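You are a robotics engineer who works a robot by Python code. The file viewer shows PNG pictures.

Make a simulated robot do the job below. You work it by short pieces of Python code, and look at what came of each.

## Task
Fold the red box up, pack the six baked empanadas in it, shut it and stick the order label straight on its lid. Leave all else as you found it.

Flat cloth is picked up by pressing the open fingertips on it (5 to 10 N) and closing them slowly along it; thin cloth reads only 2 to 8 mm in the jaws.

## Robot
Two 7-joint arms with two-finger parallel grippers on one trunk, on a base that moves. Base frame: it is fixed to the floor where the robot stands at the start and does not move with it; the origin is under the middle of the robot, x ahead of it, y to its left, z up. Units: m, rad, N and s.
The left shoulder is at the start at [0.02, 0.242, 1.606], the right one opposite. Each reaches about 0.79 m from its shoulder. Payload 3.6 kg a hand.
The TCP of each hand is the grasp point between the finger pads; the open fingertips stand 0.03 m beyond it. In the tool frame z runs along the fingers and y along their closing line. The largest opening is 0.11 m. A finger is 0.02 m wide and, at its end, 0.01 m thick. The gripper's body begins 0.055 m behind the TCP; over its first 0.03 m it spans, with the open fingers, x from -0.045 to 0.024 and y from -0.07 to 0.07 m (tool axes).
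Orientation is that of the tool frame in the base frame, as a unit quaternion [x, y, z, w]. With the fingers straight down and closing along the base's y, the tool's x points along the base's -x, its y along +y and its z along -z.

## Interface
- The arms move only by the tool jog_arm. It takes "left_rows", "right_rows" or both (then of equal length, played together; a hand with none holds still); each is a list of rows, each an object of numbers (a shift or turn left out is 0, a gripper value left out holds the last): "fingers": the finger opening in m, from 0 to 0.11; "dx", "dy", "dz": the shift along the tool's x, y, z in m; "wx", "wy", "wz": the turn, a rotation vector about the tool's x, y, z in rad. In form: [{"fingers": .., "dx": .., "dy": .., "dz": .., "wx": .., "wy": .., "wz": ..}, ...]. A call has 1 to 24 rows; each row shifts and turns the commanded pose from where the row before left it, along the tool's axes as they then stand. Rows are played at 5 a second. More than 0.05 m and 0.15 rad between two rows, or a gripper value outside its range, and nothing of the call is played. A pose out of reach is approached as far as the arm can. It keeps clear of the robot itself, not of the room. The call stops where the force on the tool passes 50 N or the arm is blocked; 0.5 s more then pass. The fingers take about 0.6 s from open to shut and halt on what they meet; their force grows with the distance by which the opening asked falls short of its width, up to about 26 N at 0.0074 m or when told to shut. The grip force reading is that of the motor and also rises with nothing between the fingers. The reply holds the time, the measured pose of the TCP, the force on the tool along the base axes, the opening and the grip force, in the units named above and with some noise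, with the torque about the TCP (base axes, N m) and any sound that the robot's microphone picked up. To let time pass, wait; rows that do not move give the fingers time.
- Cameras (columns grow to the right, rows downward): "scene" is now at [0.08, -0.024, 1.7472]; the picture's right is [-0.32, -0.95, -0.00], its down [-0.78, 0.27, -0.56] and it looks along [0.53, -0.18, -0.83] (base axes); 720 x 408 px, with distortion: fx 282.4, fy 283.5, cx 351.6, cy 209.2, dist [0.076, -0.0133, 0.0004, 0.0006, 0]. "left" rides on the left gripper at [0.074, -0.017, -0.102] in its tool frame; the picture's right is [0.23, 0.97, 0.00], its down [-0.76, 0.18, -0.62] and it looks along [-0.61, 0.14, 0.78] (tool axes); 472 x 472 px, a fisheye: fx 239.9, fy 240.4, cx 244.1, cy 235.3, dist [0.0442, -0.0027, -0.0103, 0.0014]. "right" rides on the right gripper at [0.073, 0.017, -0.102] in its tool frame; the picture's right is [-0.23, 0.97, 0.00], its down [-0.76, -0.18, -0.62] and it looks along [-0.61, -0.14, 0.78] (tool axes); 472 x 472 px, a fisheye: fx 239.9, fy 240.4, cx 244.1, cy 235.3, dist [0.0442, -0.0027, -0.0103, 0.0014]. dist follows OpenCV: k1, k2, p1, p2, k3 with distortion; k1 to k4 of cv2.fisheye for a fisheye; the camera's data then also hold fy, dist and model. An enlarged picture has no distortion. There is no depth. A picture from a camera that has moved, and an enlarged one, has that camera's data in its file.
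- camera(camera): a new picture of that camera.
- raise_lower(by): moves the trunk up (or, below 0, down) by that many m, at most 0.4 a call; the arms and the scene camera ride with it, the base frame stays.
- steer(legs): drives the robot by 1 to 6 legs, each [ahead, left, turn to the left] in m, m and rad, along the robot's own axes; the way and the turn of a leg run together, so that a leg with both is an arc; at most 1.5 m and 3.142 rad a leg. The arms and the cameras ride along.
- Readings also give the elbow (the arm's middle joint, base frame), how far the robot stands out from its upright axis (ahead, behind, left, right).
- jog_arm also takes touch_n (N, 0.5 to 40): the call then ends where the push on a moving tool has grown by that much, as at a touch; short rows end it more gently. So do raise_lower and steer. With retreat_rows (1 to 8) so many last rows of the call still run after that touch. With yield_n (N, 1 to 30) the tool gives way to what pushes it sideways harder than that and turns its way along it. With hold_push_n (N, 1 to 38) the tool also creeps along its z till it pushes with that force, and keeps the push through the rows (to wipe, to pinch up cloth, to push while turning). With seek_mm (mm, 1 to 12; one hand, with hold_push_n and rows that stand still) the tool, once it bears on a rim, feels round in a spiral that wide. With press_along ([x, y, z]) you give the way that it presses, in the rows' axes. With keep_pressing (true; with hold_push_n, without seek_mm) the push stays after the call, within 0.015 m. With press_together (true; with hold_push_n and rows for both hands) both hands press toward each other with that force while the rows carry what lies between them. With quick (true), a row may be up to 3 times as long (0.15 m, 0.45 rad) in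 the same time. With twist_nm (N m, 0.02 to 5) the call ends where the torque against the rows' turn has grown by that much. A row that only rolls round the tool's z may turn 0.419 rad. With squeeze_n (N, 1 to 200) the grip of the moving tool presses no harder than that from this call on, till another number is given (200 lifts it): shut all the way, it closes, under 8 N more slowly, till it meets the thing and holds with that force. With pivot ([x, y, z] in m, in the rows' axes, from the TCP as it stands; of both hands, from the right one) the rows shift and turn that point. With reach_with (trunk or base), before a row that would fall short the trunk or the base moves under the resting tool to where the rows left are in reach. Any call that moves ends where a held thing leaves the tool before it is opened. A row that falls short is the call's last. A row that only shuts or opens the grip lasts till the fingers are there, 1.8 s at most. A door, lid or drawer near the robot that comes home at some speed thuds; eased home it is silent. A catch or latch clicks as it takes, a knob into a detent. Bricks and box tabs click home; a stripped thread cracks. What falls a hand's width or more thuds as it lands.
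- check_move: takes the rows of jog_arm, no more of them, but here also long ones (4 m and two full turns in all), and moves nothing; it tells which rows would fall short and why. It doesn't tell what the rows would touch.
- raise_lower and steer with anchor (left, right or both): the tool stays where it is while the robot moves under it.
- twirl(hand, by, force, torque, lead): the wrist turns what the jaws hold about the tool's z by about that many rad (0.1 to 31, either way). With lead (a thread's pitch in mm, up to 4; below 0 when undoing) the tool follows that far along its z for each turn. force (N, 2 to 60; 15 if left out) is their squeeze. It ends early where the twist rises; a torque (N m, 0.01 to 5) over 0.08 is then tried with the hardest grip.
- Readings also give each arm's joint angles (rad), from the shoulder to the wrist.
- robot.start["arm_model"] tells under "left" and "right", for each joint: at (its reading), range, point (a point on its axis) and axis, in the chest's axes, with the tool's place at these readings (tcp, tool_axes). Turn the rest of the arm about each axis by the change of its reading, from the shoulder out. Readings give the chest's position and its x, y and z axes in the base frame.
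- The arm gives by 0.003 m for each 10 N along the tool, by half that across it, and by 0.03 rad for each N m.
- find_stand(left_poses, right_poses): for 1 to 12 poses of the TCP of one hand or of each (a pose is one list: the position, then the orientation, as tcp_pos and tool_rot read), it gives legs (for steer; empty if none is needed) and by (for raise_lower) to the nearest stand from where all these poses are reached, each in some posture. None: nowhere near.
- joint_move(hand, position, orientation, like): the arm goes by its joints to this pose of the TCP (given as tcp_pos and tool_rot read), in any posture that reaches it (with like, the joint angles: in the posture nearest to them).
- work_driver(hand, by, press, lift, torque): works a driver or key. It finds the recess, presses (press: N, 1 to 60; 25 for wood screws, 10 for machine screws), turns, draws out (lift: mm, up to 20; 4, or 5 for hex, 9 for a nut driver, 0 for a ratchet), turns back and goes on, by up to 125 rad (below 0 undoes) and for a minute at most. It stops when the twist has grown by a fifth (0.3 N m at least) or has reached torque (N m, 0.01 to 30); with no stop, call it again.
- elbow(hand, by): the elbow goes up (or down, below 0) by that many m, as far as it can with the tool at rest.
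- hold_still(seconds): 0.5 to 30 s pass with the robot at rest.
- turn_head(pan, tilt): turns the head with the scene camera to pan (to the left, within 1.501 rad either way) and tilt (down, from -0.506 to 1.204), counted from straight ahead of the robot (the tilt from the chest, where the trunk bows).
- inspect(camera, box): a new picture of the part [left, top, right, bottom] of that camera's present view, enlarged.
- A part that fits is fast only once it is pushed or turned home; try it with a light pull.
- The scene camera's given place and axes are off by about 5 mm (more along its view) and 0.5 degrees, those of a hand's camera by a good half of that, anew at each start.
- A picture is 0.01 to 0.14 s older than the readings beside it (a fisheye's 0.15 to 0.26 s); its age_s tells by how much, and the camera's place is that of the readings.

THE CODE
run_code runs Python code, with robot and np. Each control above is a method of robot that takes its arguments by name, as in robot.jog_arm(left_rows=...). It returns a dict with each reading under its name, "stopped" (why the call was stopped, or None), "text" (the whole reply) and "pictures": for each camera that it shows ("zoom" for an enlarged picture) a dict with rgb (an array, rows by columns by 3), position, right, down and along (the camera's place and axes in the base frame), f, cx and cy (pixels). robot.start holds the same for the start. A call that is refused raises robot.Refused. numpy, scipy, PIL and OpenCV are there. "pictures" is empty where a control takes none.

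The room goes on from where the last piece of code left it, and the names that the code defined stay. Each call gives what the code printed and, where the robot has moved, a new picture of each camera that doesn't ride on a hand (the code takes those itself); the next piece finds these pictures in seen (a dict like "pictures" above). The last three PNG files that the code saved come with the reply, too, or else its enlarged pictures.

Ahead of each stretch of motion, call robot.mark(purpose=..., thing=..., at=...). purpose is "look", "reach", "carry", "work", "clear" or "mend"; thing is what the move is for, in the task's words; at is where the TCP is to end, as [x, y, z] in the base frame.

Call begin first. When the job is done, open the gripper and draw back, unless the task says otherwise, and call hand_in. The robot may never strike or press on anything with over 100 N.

Request:
begin()

```text
The code runs in /workdir/runs/start0.
t: 0.0
left_tcp_pos: [0.3392, 0.0818, 1.1439]
left_tool_rot: [0.0, 1.0, 0.0, 0.001]
left_ft_force: [0.4, -0.8, 0.7]
left_ft_torque: [-0.01, 0.0, 0.02]
left_width: 0.1102
left_gripper_force: 0.1
left_joint angles: [0.284, 0.183, -0.768, 1.66, 1.079, -2.154, 1.532]
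left_elbow: [0.1265, 0.2803, 1.3138]
right_tcp_pos: [0.3009, -0.6043, 1.2275]
right_tool_rot: [0.0, 1.0, 0.0, -0.001]
right_ft_force: [-0.2, -0.2, 0.2]
right_ft_torque: [0.03, 0.0, 0.0]
right_width: 0.1098
right_gripper_force: 0.0
right_joint angles: [-0.15, 1.084, 0.143, 1.408, 1.649, -1.775, 0.34]
right_elbow: [0.0267, -0.5173, 1.4599]
trunk travel left (down, up): [-0.719, 0.044]
robot x, y, heading: [-0.0012, -0.0027, 0.002]
stands out: [0.391, 0.27, 0.347, 0.675]
chest position: [0.0004, -0.0015, 1.6055]
chest axes: [[1.0, 0.0, -0.0009], [0.0, 1.0, 0.0002], [0.0009, -0.0002, 1.0]]
head pan, tilt: [-0.328, 0.974]
at 0 s; pictures: scene
```

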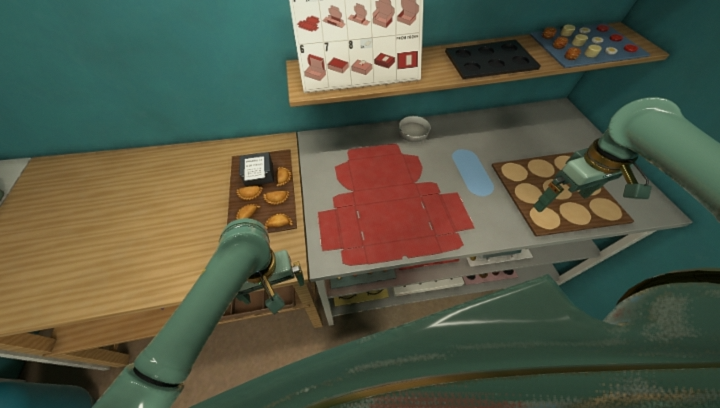

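```python
from PIL import Image
import json
print(robot.start.keys())
print({k:v for k,v in robot.start['pictures']['scene'].items() if k!='rgb'})
print(json.dumps(robot.start['arm_model'])[:4000])
def save(p,name,s=1):
    im=Image.fromarray(p['rgb'])
    if s!=1: im=im.resize((int(im.width*s),int(im.height*s)),Image.LANCZOS)
    im.save(name)
Z={}
r=robot.inspect(camera='scene',box=[280,0,440,100]);Z['sheet']=r['pictures']['zoom'];save(Z['sheet'],'a.png')
r=robot.inspect(camera='scene',box=[305,135,485,280]);Z['box']=r['pictures']['zoom'];save(Z['box'],'b.png')
r=robot.inspect(camera='scene',box=[215,140,315,240]);Z['emp']=r['pictures']['zoom'];save(Z['emp'],'c.png')
print(r['text'])
print({k:v for k,v in Z['emp'].items() if k!='rgb'}, Z['emp']['rgb'].shape)
```

```text
dict_keys(['stopped', 'text', 't', 'left_tcp_pos', 'left_tool_rot', 'left_ft_force', 'left_ft_torque', 'left_width', 'left_gripper_force', 'left_joint angles', 'left_elbow', 'right_tcp_pos', 'right_tool_rot', 'right_ft_force', 'right_ft_torque', 'right_width', 'right_gripper_force', 'right_joint angles', 'right_elbow', 'trunk travel left (down, up)', 'robot x, y, heading', 'stands out', 'chest position', 'chest axes', 'head pan, tilt', 'pictures', 'arm_model'])
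{'position': array([ 0.08  , -0.024 ,  1.7472]), 'right': array([-3.220e-01, -9.467e-01, -1.000e-04]), 'down': array([-0.7836,  0.2666, -0.5612]), 'along': array([ 0.5313, -0.1806, -0.8277]), 'f': 282.4, 'cx': 351.6, 'cy': 209.2, 'fy': 283.5, 'dist': array([ 0.076 , -0.0133,  0.0004,  0.0006,  0.    ]), 'model': 'radial', 'age_s': 0.031}
{"left": {"at": [0.28379, 0.18291, -0.76742, 1.65911, 1.07914, -2.15461, 1.5324], "range": [[-1.15192, 2.96706], [-0.40143, 2.56563], [-2.56563, 2.56563], [0.03491, 2.51327], [-2.86234, 2.86234], [-2.86234, 2.86234], [-3.00197, 3.00197]], "point": [[0.0196, 0.174, 0.0002], [0.0196, 0.2421, 0.0002], [0.0454, 0.2591, -0.0882], [0.1267, 0.2788, -0.292], [0.201, 0.2182, -0.3041], [0.338, 0.0819, -0.2721], [0.338, 0.0819, -0.3271]], "axis": [[0.0, -1.0, 0.0002], [0.96, 0.0001, 0.2801], [-0.2755, -0.1816, 0.944], [-0.6298, -0.7078, -0.32], [-0.6991, 0.696, -0.1636], [-0.8656, -0.0334, 0.4997], [-0.0006, 0.0001, 1.0]], "slides": [false, false, false, false, false, false, false], "tcp": [0.3381, 0.0819, -0.4621], "tool_axes": [[-1.0, -0.0002, -0.0006], [-0.0002, 1.0, -0.0001], [0.0006, -0.0001, -1.0]]}, "right": {"at": [-0.14992, 1.08333, 0.14259, 1.40813, 1.64899, -1.77465, 0.34051], "range": [[-1.15192, 2.96706], [-0.40143, 2.56563], [-2.56563, 2.56563], [0.03491, 2.51327], [-2.86234, 2.86234], [-2.86234, 2.86234], [-3.00197, 3.00197]], "point": [[0.0196, -0.1733, 0.0003], [0.0196, -0.2414, 0.0003], [0.0131, -0.3241, -0.043], [0.0269, -0.519, -0.1448], [0.1099, -0.5633, -0.1671], [0.3004, -0.6042, -0.1863], [0.3004, -0.6042, -0.2413]], "axis": [[0.0, -1.0, 0.0002], [-0.9888, 0.0, 0.1491], [-0.0698, -0.8836, -0.463], [-0.0101, -0.4635, 0.886], [0.973, -0.2088, -0.0981], [0.2884, -0.8165, -0.5001], [0.0002, 0.0, -1.0]], "slides": [false, false,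 false, false, false, false, false], "tcp": [0.3005, -0.6042, -0.3763], "tool_axes": [[-1.0, 0.001, -0.0002], [0.001, 1.0, 0.0], [0.0002, 0.0, -1.0]]}}
4.15 times; it has an f, cx and cy of its own
{'position': array([ 0.08  , -0.024 ,  1.7472]), 'right': array([-3.220e-01, -9.467e-01, -1.000e-04]), 'down': array([-0.7836,  0.2666, -0.5612]), 'along': array([ 0.5313, -0.1806, -0.8277]), 'f': 1171.5, 'cx': 714.4, 'cy': 284.4, 'age_s': 0.031} (411, 720, 3)
at 0 s; pictures: a.png, b.png, c.png
```

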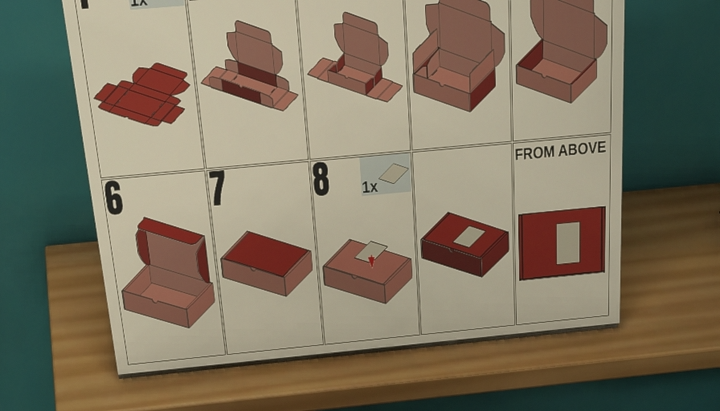

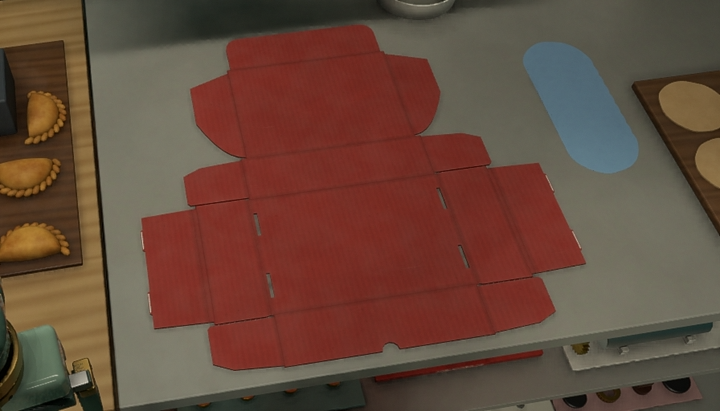

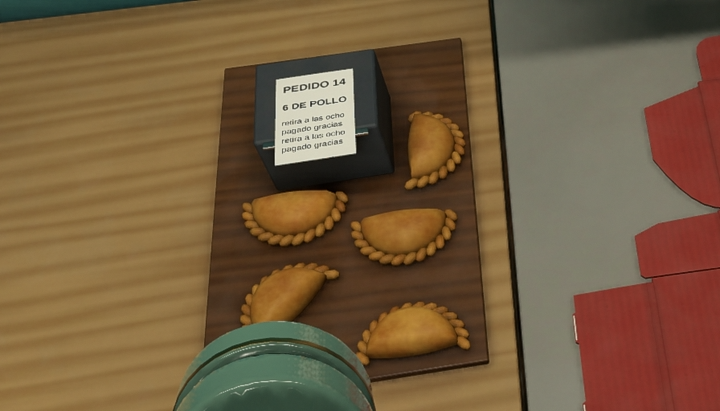

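```python
robot.mark(purpose='look',thing='folding instructions',at=[0.339,0.082,1.144])
r=robot.turn_head(pan=-0.25,tilt=0.72)
print(r['text'])
p=robot.camera(camera='scene')['pictures']['scene']; S1=p
save(p,'a.png',2)
```

```text
t: 1.2
left_tcp_pos: [0.3392, 0.0817, 1.1439]
left_tool_rot: [0.0, 1.0, 0.0, 0.001]
left_ft_force: [-0.6, -0.1, 0.0]
left_ft_torque: [0.01, 0.0, -0.02]
left_width: 0.1102
left_gripper_force: 0.1
left_joint angles: [0.284, 0.183, -0.768, 1.66, 1.079, -2.154, 1.532]
left_elbow: [0.1265, 0.2803, 1.3138]
right_tcp_pos: [0.3009, -0.6043, 1.2275]
right_tool_rot: [0.0, 1.0, 0.0, -0.001]
right_ft_force: [-0.4, 0.2, -1.1]
right_ft_torque: [0.02, -0.01, -0.04]
right_width: 0.1098
right_gripper_force: 0.1
right_joint angles: [-0.15, 1.084, 0.143, 1.408, 1.649, -1.775, 0.34]
right_elbow: [0.0267, -0.5173, 1.4599]
trunk travel left (down, up): [-0.719, 0.044]
robot x, y, heading: [-0.0012, -0.0027, 0.002]
stands out: [0.391, 0.27, 0.347, 0.675]
chest position: [0.0004, -0.0015, 1.6055]
chest axes: [[1.0, 0.0, -0.0009], [0.0, 1.0, 0.0002], [0.0009, -0.0002, 1.0]]
head pan, tilt: [-0.251, 0.721]
at 1 s; pictures: scene, a.png
```

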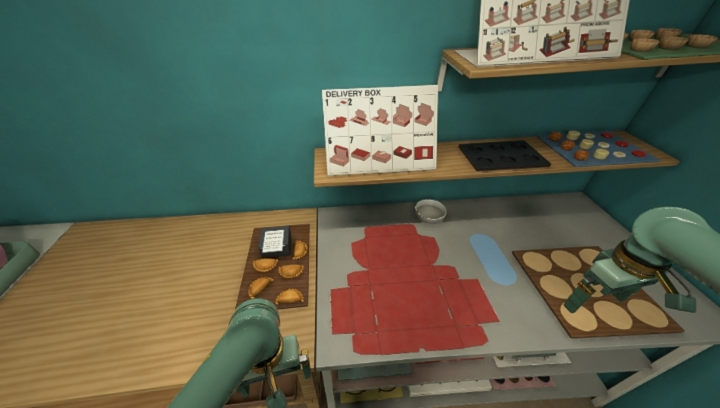

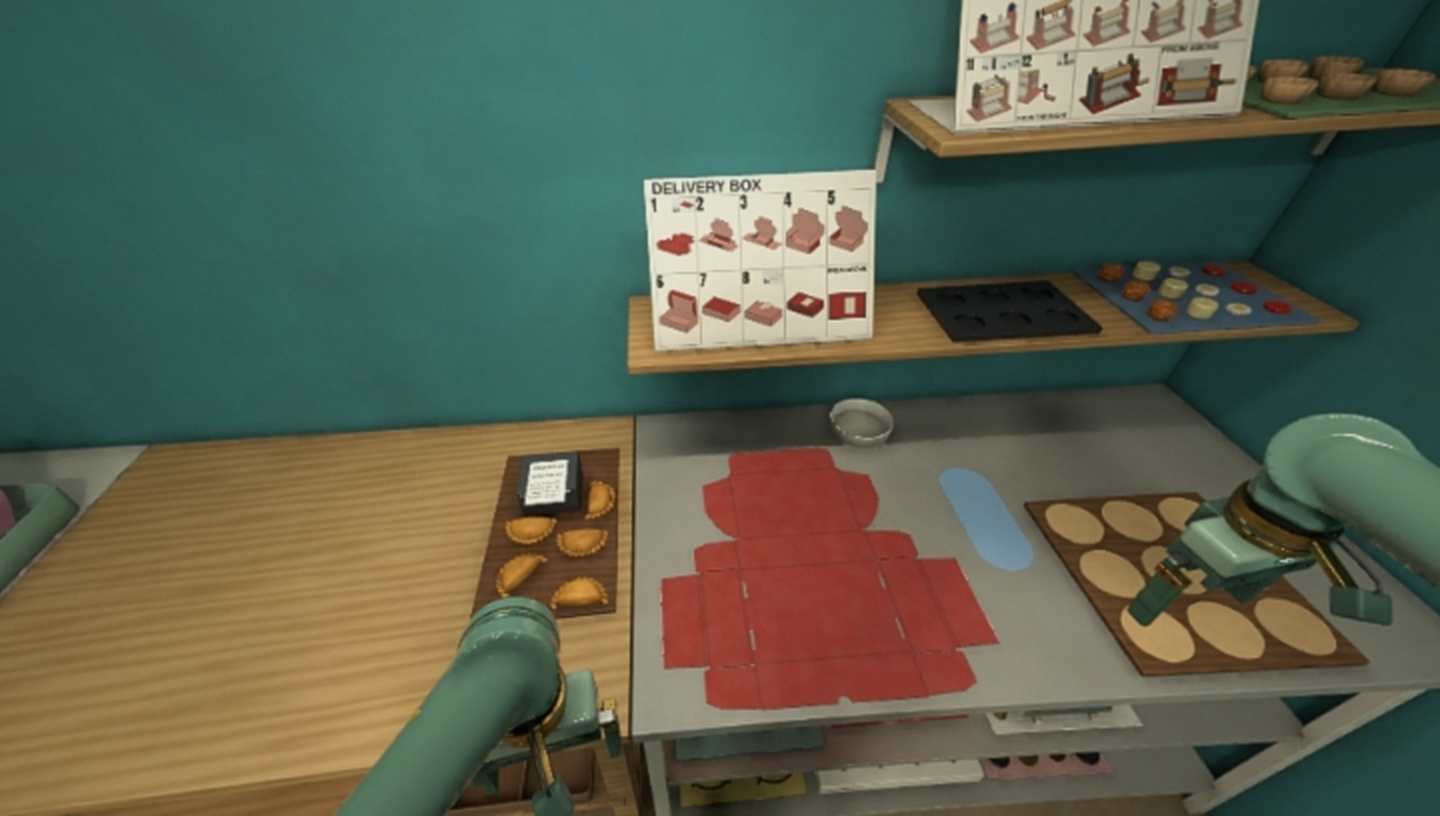

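```python
def zoom(box,name,cam='scene',s=1):
    r=robot.inspect(camera=cam,box=box);p=r['pictures']['zoom'];save(p,name,s);return p
zoom([320,88,400,135],'a.png',s=2)
zoom([375,88,440,135],'b.png',s=2)
zoom([320,130,440,180],'c.png',s=2)
```

```text
at 1 s; pictures: a.png, b.png, c.png
```

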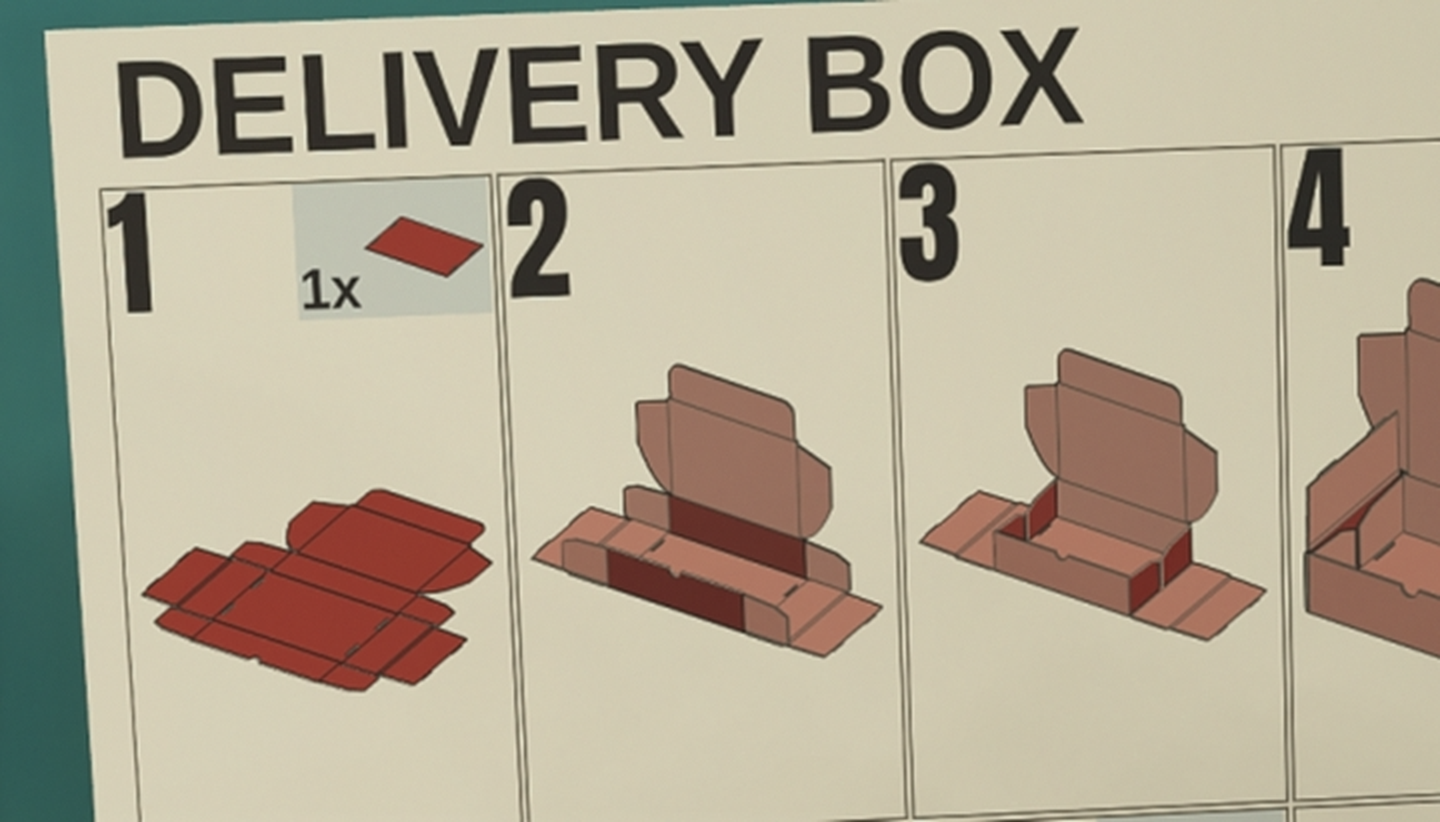

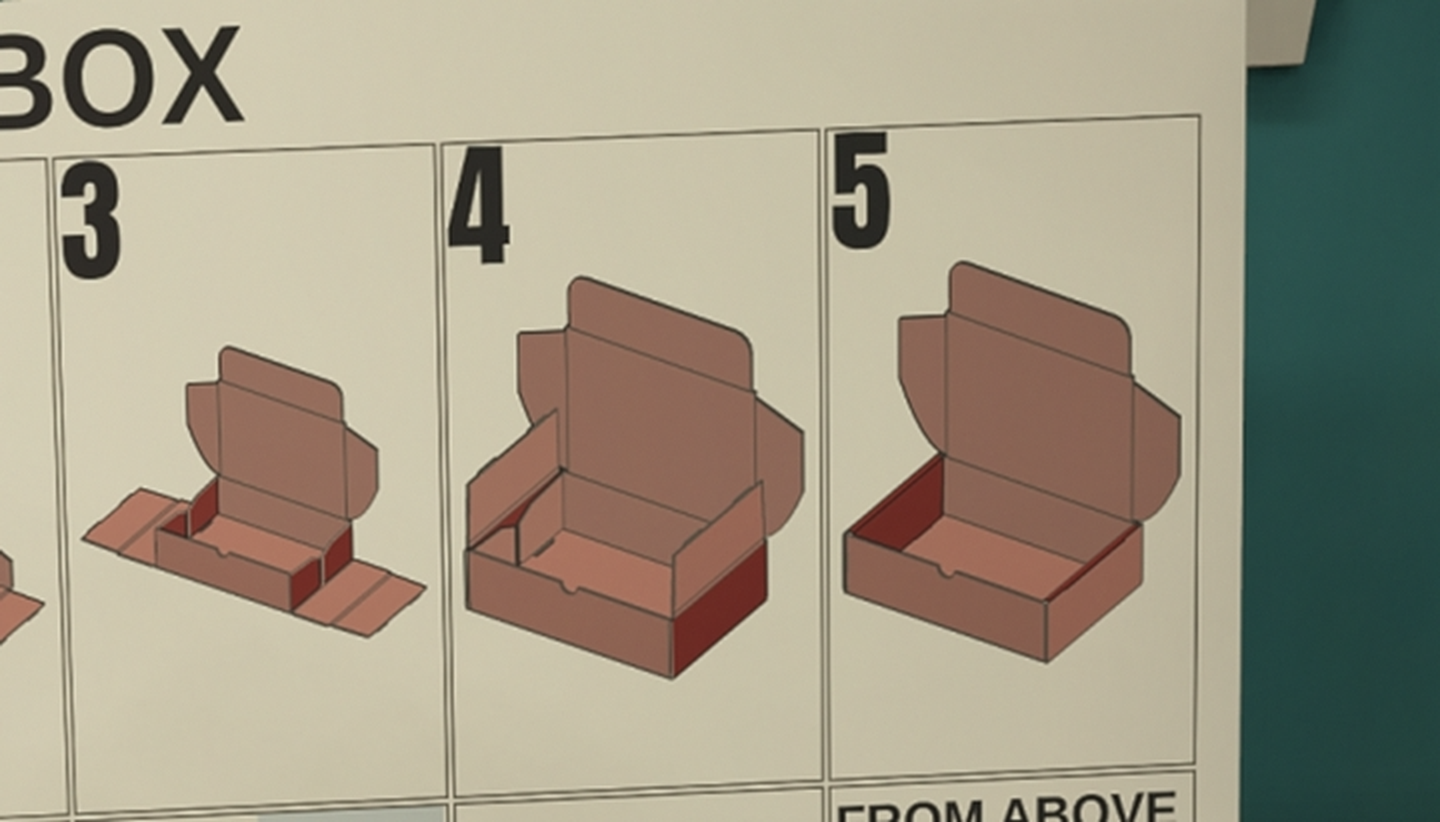

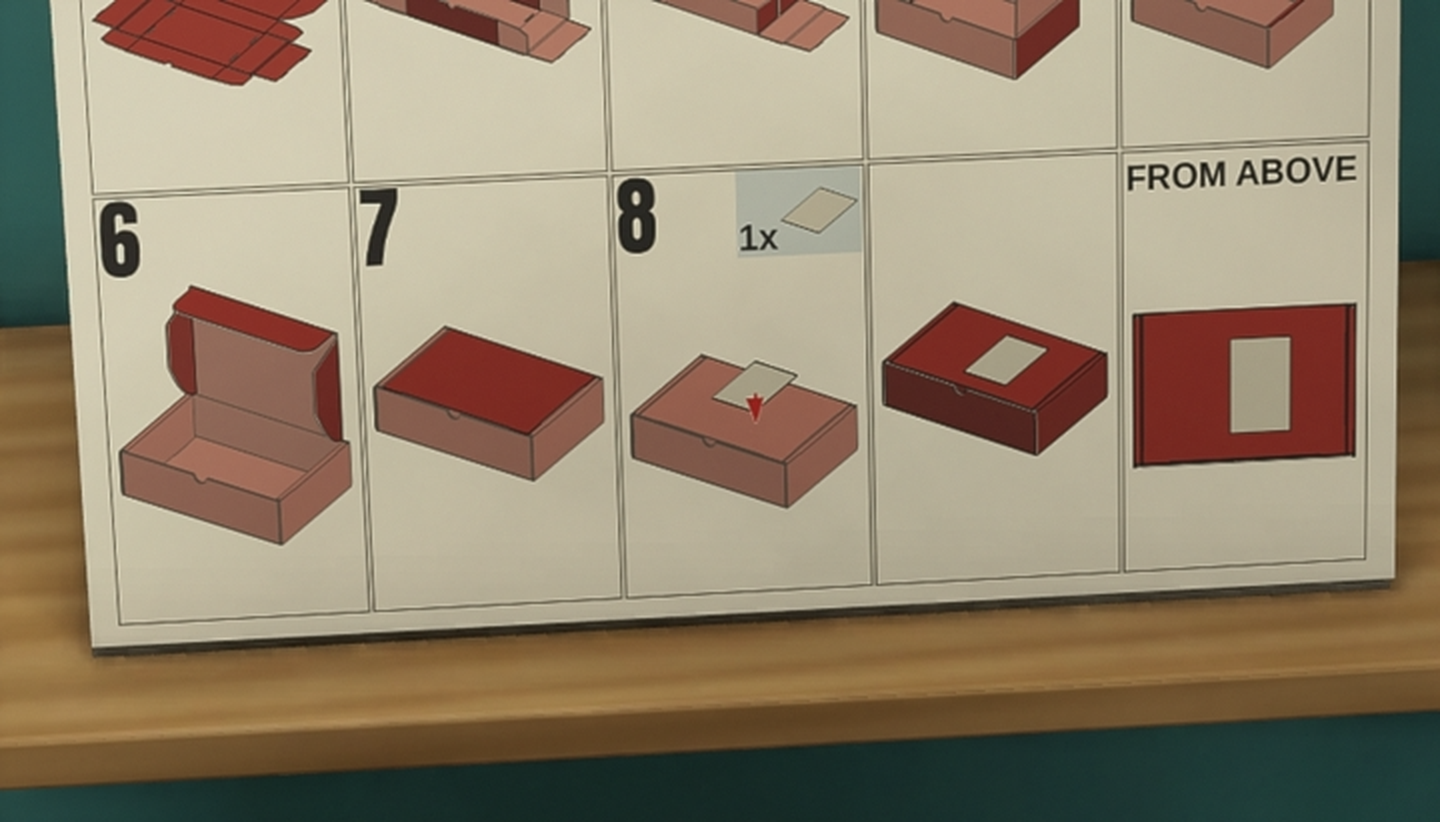

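```python
E1=zoom([232,215,318,315],'a.png',s=2)
L0=robot.camera(camera='left')['pictures']['left'];save(L0,'b.png',2)
R0=robot.camera(camera='right')['pictures']['right'];save(R0,'c.png',2)
print({k:v for k,v in L0.items() if k!='rgb'})
```

```text
{'position': array([0.265 , 0.0641, 1.2459]), 'right': array([-2.278e-01,  9.737e-01,  1.000e-04]), 'down': array([0.7616, 0.1782, 0.6231]), 'along': array([ 0.6067,  0.142 , -0.7822]), 'f': 239.9, 'cx': 244.1, 'cy': 235.3, 'fy': 240.4, 'dist': array([ 0.0442, -0.0027, -0.0103,  0.0014]), 'model': 'fisheye', 'age_s': 0.22}
at 1 s; pictures: a.png, b.png, c.png
```

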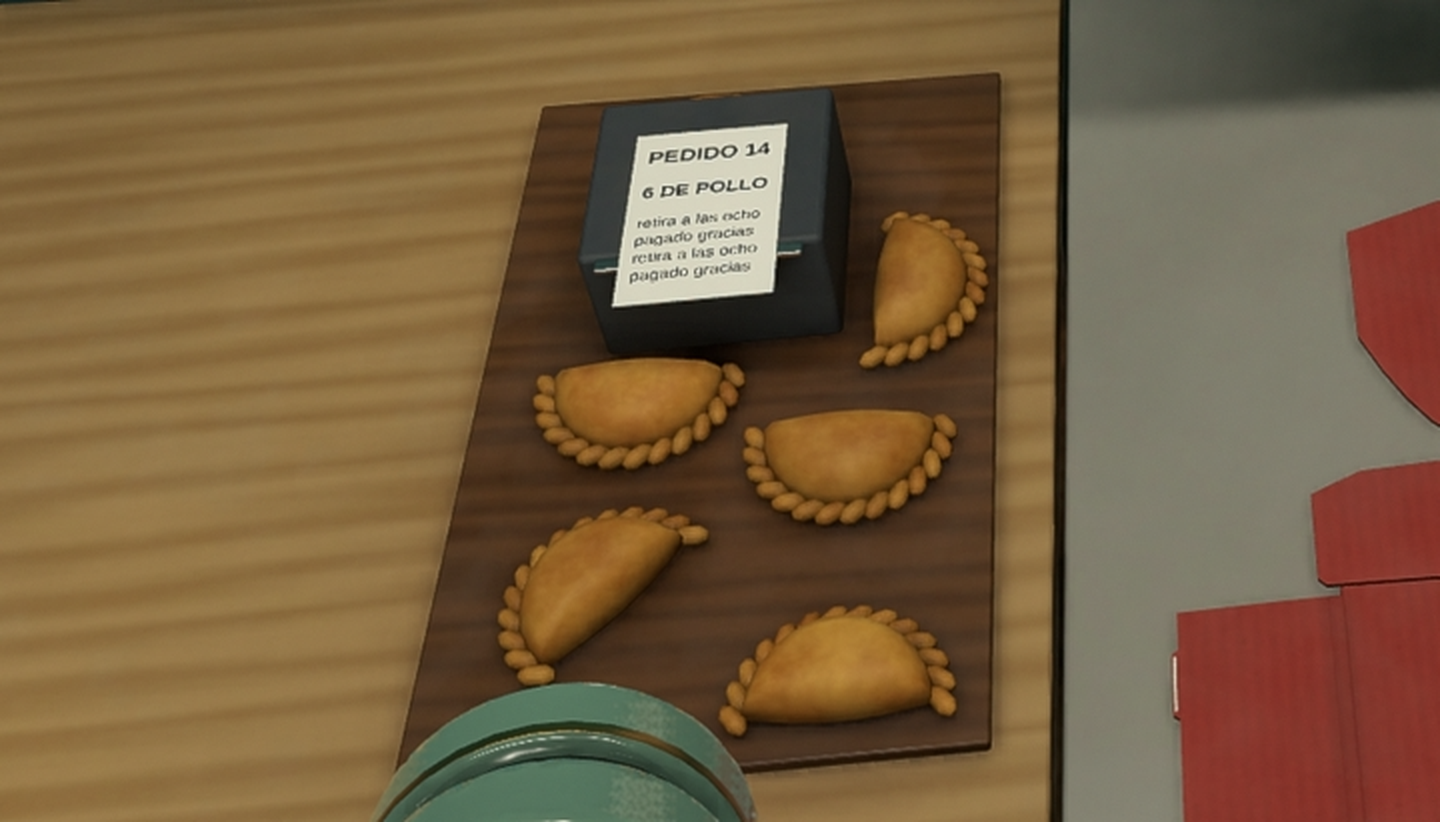

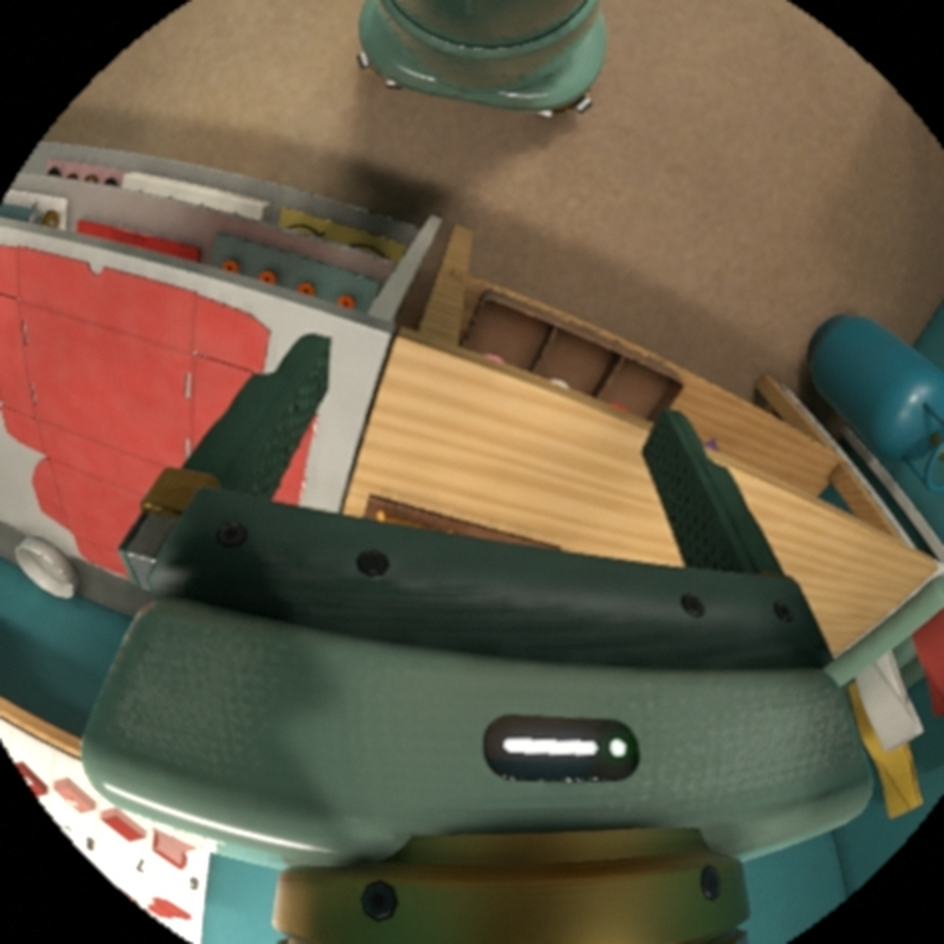

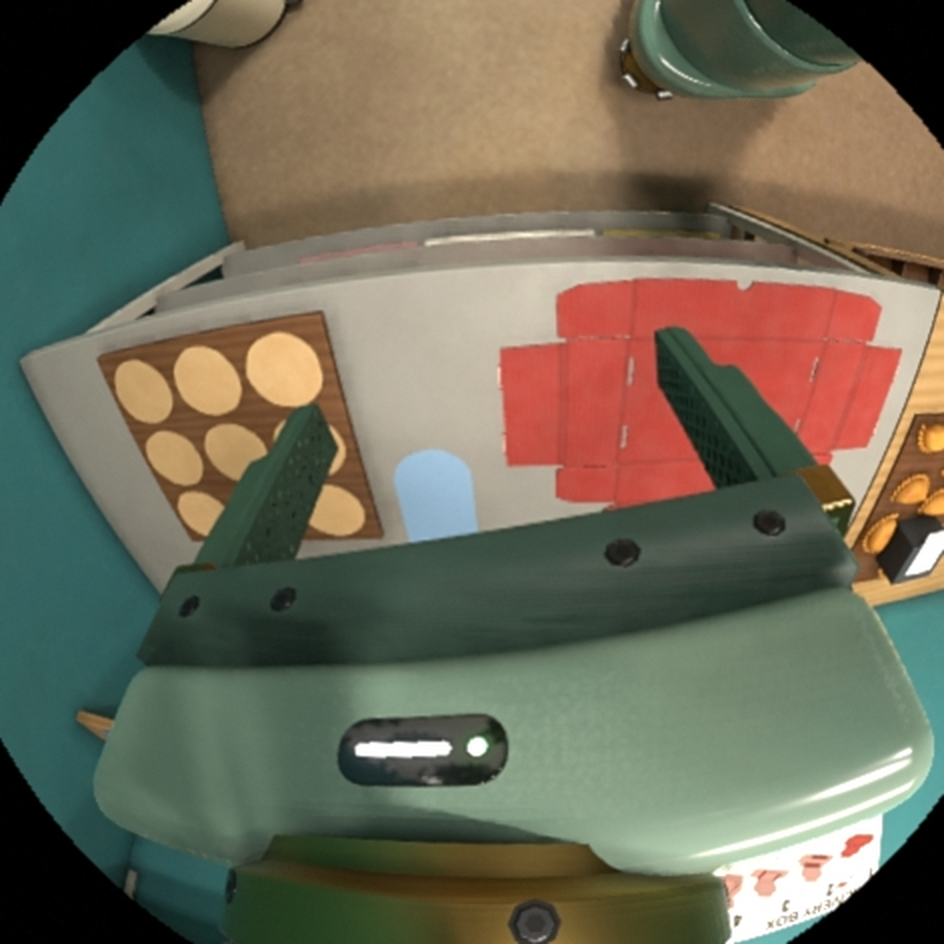

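```python
import cv2
from scipy.spatial.transform import Rotation as Rot
def ray(p,u,v):
    fx=p['f'];fy=p.get('fy',fx)
    m=p.get('model',None)
    K=np.array([[fx,0,p['cx']],[0,fy,p['cy']],[0,0,1.]])
    if m=='fisheye':
        xd=(u-p['cx'])/fx;yd=(v-p['cy'])/fy;td=np.hypot(xd,yd);k=p['dist'];t=td
        for _ in range(30):
            t=td/(1+k[0]*t**2+k[1]*t**4+k[2]*t**6+k[3]*t**8)
        s=np.sin(t)/max(td,1e-9);d=np.array([xd*s,yd*s,np.cos(t)])
    elif m=='radial':
        x,y=cv2.undistortPoints(np.array([[[u,v]]],float),K,np.array(p['dist'],float))[0,0];d=np.array([x,y,1])
    else: d=np.array([(u-p['cx'])/fx,(v-p['cy'])/fy,1])
    d=d[0]*np.array(p['right'])+d[1]*np.array(p['down'])+d[2]*np.array(p['along'])
    return np.array(p['position'],float),d/np.linalg.norm(d)
def proj(p,P):
    P=np.atleast_2d(np.array(P,float))-np.array(p['position'])
    x=P@np.array(p['right']);y=P@np.array(p['down']);z=P@np.array(p['along'])
    fx=p['f'];fy=p.get('fy',fx);m=p.get('model',None)
    if m=='fisheye':
        r=np.hypot(x,y);t=np.arctan2(r,z);k=p['dist'];td=t*(1+k[0]*t**2+k[1]*t**4+k[2]*t**6+k[3]*t**8)
        a=x/np.maximum(r,1e-9)*td;b=y/np.maximum(r,1e-9)*td
    elif m=='radial':
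        a=x/z;b=y/z;k1,k2,p1,p2,k3=p['dist'];r2=a*a+b*b;s=1+k1*r2+k2*r2**2+k3*r2**3
        a,b=a*s+2*p1*a*b+p2*(r2+2*a*a),b*s+p1*(r2+2*b*b)+2*p2*a*b
    else: a=x/z;b=y/z
    return np.stack([fx*a+p['cx'],fy*b+p['cy']],1)
def onz(p,u,v,z):
    o,d=ray(p,u,v);return o+d*(z-o[2])/d[2]
def tri(*obs):
    A=np.zeros((3,3));b=np.zeros(3);rs=[ray(*o) for o in obs]
    for o,d in rs:
        M=np.eye(3)-np.outer(d,d);A+=M;b+=M@o
    P=np.linalg.solve(A,b)
    return P,[float(np.linalg.norm(np.cross(P-o,d))) for o,d in rs]
np.set_printoptions(precision=4,suppress=True,linewidth=160)
B1=zoom([322,265,505,360],'a.png',s=2)
BR=zoom([240,130,470,265],'b.png',cam='right',s=2)
BL=zoom([0,110,170,290],'c.png',cam='left',s=2)
for p in (B1,BR,BL): print(p['rgb'].shape,p['f'])
```

```text
(411, 720, 3) 1133.8
(472, 472, 3) 325.9
(472, 472, 3) 325.0
at 1 s; pictures: a.png, b.png, c.png
```

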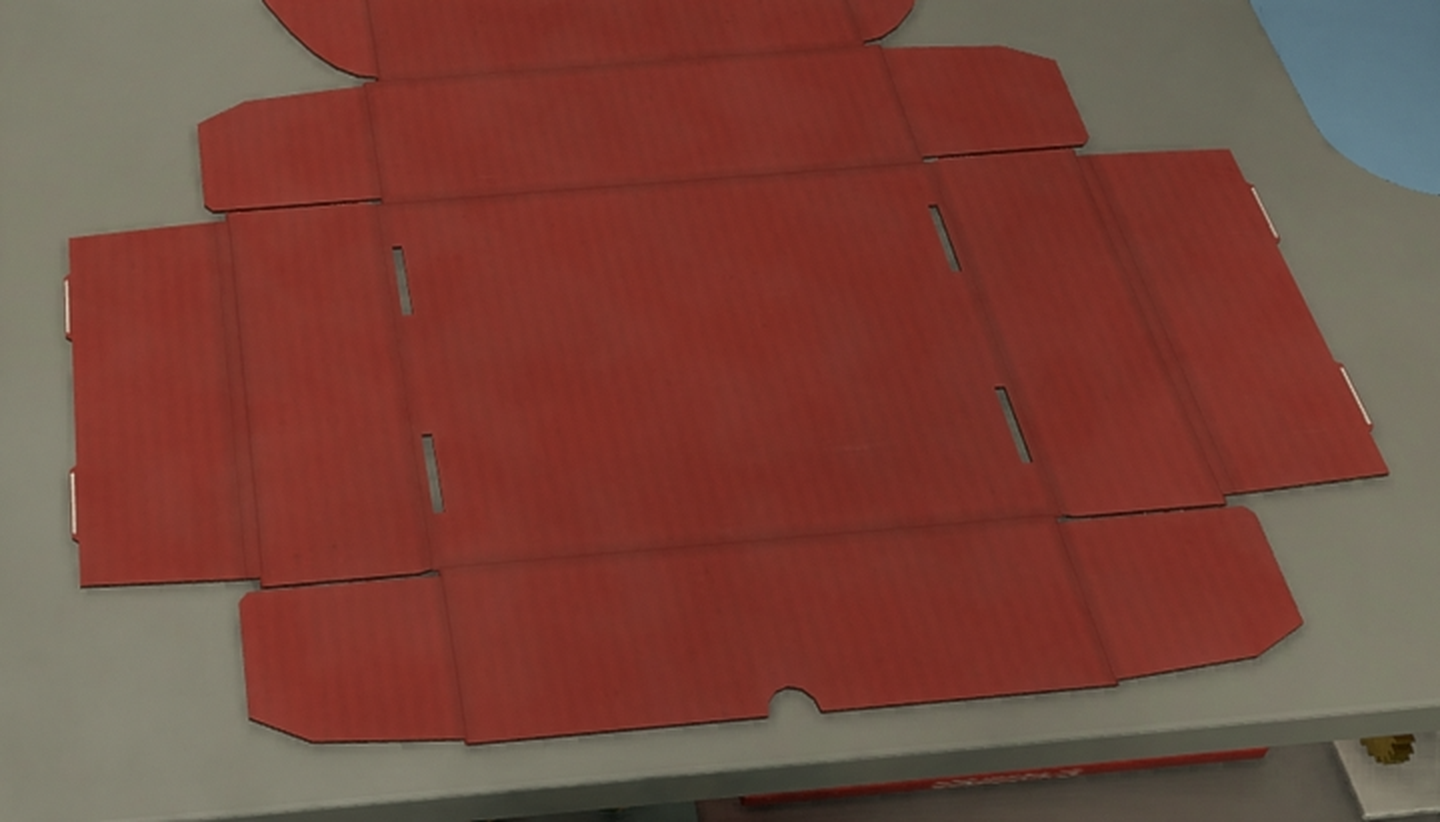

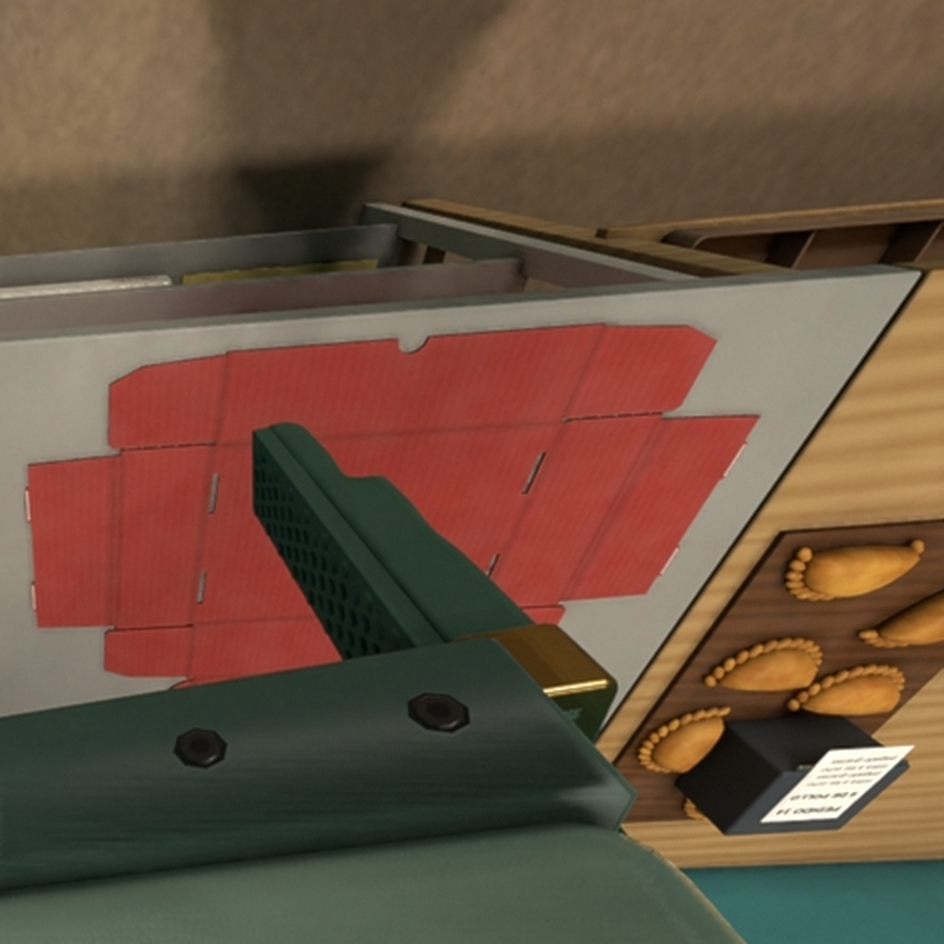

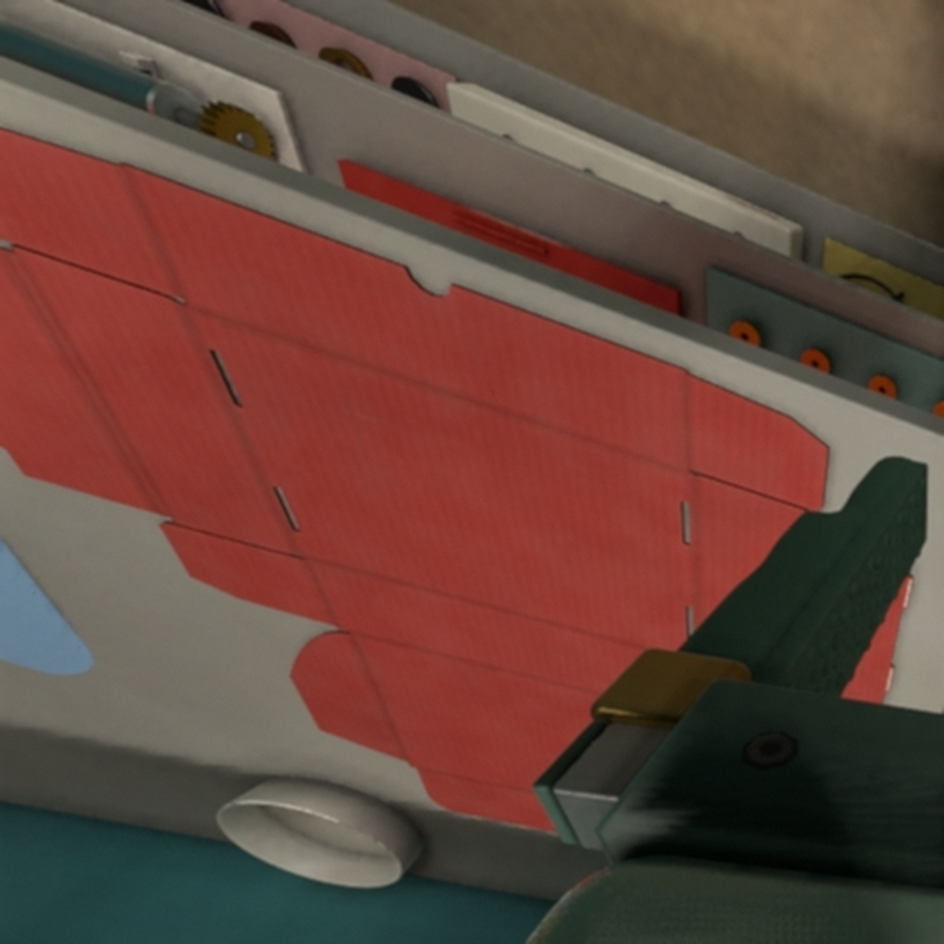

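```python
def h(p,u,v,s=2): return (p,(u+0.5)/s-0.5,(v+0.5)/s-0.5)
pts={
'slotFL':[h(B1,432,473),h(BR,534,472),h(BL,686,522)],
'slotFR':[h(B1,1013,424),h(BR,214,493),h(BL,226,378)],
'slotBR':[h(B1,945,238),h(BR,202,587),h(BL,287,508)],
'frontL':[h(B1,467,743),h(BR,605,324),h(BL,688,370)],
'frontR':[h(B1,1117,684),h(BR,227,352),h(BL,124,163)],
'innerFL':[h(B1,81,586),h(BR,759,416)],
'innerBL':[h(B1,69,238),h(BR,645,594)],
'innerFR':[h(B1,1388,474),h(BR,28,464)],
'innerBR':[h(B1,1229,150),h(BR,37,627),h(BL,22,474)],
}
for k,o in pts.items():
    print(k,*tri(*o))
    if len(o)==3: print('   ',tri(o[1],o[2])[0],tri(o[0],o[1])[0],tri(o[0],o[2])[0])
```

```text
slotFL [ 0.5531 -0.2198  0.8216] [0.008061429833509933, 0.0028792874303421485, 0.00624954284286522]
    [ 0.5545 -0.2145  0.8187] [ 0.5467 -0.2251  0.8338] [ 0.5725 -0.2348  0.7878]
slotFR [ 0.5121 -0.4799  0.8203] [0.007087938756753084, 0.003300495686724708, 0.004773535628818493]
    [ 0.5134 -0.476   0.8178] [ 0.5044 -0.4799  0.8356] [ 0.5219 -0.4974  0.8005]
slotBR [ 0.6072 -0.4953  0.8201] [0.007830209614285587, 0.0036489643089542005, 0.00533236358451949]
    [ 0.6092 -0.4912  0.8173] [ 0.5968 -0.4948  0.8368] [ 0.6205 -0.5144  0.7986]
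frontL [ 0.4413 -0.198   0.8203] [0.008187550305706589, 0.0029200309578027795, 0.00647926007277624]
    [ 0.4422 -0.1923  0.8174] [ 0.4367 -0.2039  0.8327] [ 0.4567 -0.214   0.7811]
frontR [ 0.3983 -0.4653  0.8189] [0.006831600768184461, 0.0032644261730449963, 0.004678813454686951]
    [ 0.3991 -0.4613  0.8162] [ 0.3934 -0.4656  0.8339] [ 0.4045 -0.4821  0.7993]
innerFL [ 0.5363 -0.0678  0.8334] [0.0008202971511046151, 0.0008202971511044829]
innerBL [ 0.7004 -0.0952  0.8351] [0.0008629539255558152, 0.0008629539255560437]
innerFR [ 0.4426 -0.6242  0.8381] [0.0002717764988037213, 0.00027177649880365023]
innerBR [ 0.6187 -0.6568  0.8198] [0.006782625089674297, 0.003446860390114392, 0.004045858866171405]
    [ 0.6205 -0.6538  0.8177] [ 0.6067 -0.6515  0.838 ] [ 0.6282 -0.6746  0.8045]
at 1 s; pictures: none, as the robot has not moved
```

```python
def rect(p,x0,x1,y0,y1,z,res=0.0005,org=(0,0),ang=0,grid=0.02,name=None):
    # picture: up = +x, right = -y (in a frame at org turned by ang)
    xs=np.arange(x1,x0,-res);ys=np.arange(y1,y0,-res)
    Y,X=np.meshgrid(ys,xs);c,s=np.cos(ang),np.sin(ang)
    P=np.stack([org[0]+c*X-s*Y,org[1]+s*X+c*Y,np.full_like(X,z)],-1).reshape(-1,3)
    uv=proj(p,P).reshape(X.shape+(2,)).astype(np.float32)
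    im=cv2.remap(p['rgb'],uv[...,0],uv[...,1],cv2.INTER_CUBIC)
    if grid:
        for x in np.arange(np.ceil(x0/grid)*grid,x1,grid):
            r=int(round((x1-x)/res));cv2.line(im,(0,r),(8,r),(255,255,0),1);cv2.putText(im,'%d'%round(x*1000),(10,r+4),0,0.4,(255,255,0),1)
        for y in np.arange(np.ceil(y0/grid)*grid,y1,grid):
            r=int(round((y1-y)/res));cv2.line(im,(r,0),(r,8),(255,255,0),1);cv2.putText(im,'%d'%round(y*1000),(r-14,20),0,0.35,(255,255,0),1)
    if name: Image.fromarray(im).save(name)
    return im
B2=zoom([335,215,455,285],'c.png',s=2)
zt=0.8195
for k,o in pts.items(): print(k,[onz(*q,zt)[:2] for q in o])
FL=onz(*pts['slotFL'][0],zt);FR=onz(*pts['slotFR'][0],zt);BRr=onz(*pts['slotBR'][0],zt);BLl=onz(*h(B1,402,281),zt)
C=(FL+FR+BRr+BLl)/4; d=(FL+BLl-FR-BRr); ang=np.arctan2(d[1],d[0])-np.pi/2;print(C,ang)
rect(B1,-0.2,0.2,-0.33,0.33,zt,org=C,ang=ang,name='a.png');
rect(B2,0.08,0.46,-0.25,0.25,zt,org=C,ang=ang,name='b.png');
```

```text
slotFL [array([ 0.5549, -0.2285]), array([ 0.5545, -0.2149]), array([ 0.5533, -0.2138])]
slotFR [array([ 0.5123, -0.4881]), array([ 0.5126, -0.4764]), array([ 0.5122, -0.4737])]
slotBR [array([ 0.6071, -0.504 ]), array([ 0.6088, -0.4915]), array([ 0.6061, -0.4877])]
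frontL [array([ 0.4422, -0.2065]), array([ 0.4415, -0.1939]), array([ 0.4412, -0.191 ])]
frontR [array([ 0.3981, -0.4725]), array([ 0.3981, -0.4621]), array([ 0.398 , -0.4573])]
innerFL [array([ 0.5438, -0.0686]), array([ 0.544 , -0.0536])]
innerBL [array([ 0.7116, -0.0966]), array([ 0.7141, -0.08  ])]
innerFR [array([ 0.4499, -0.6363]), array([ 0.4504, -0.6256])]
innerBR [array([ 0.6177, -0.6645]), array([ 0.6199, -0.6536]), array([ 0.6181, -0.6502])]
[ 0.581  -0.3663  0.8195] -0.16254328403388918
at 1 s; pictures: c.png, a.png, b.png
```

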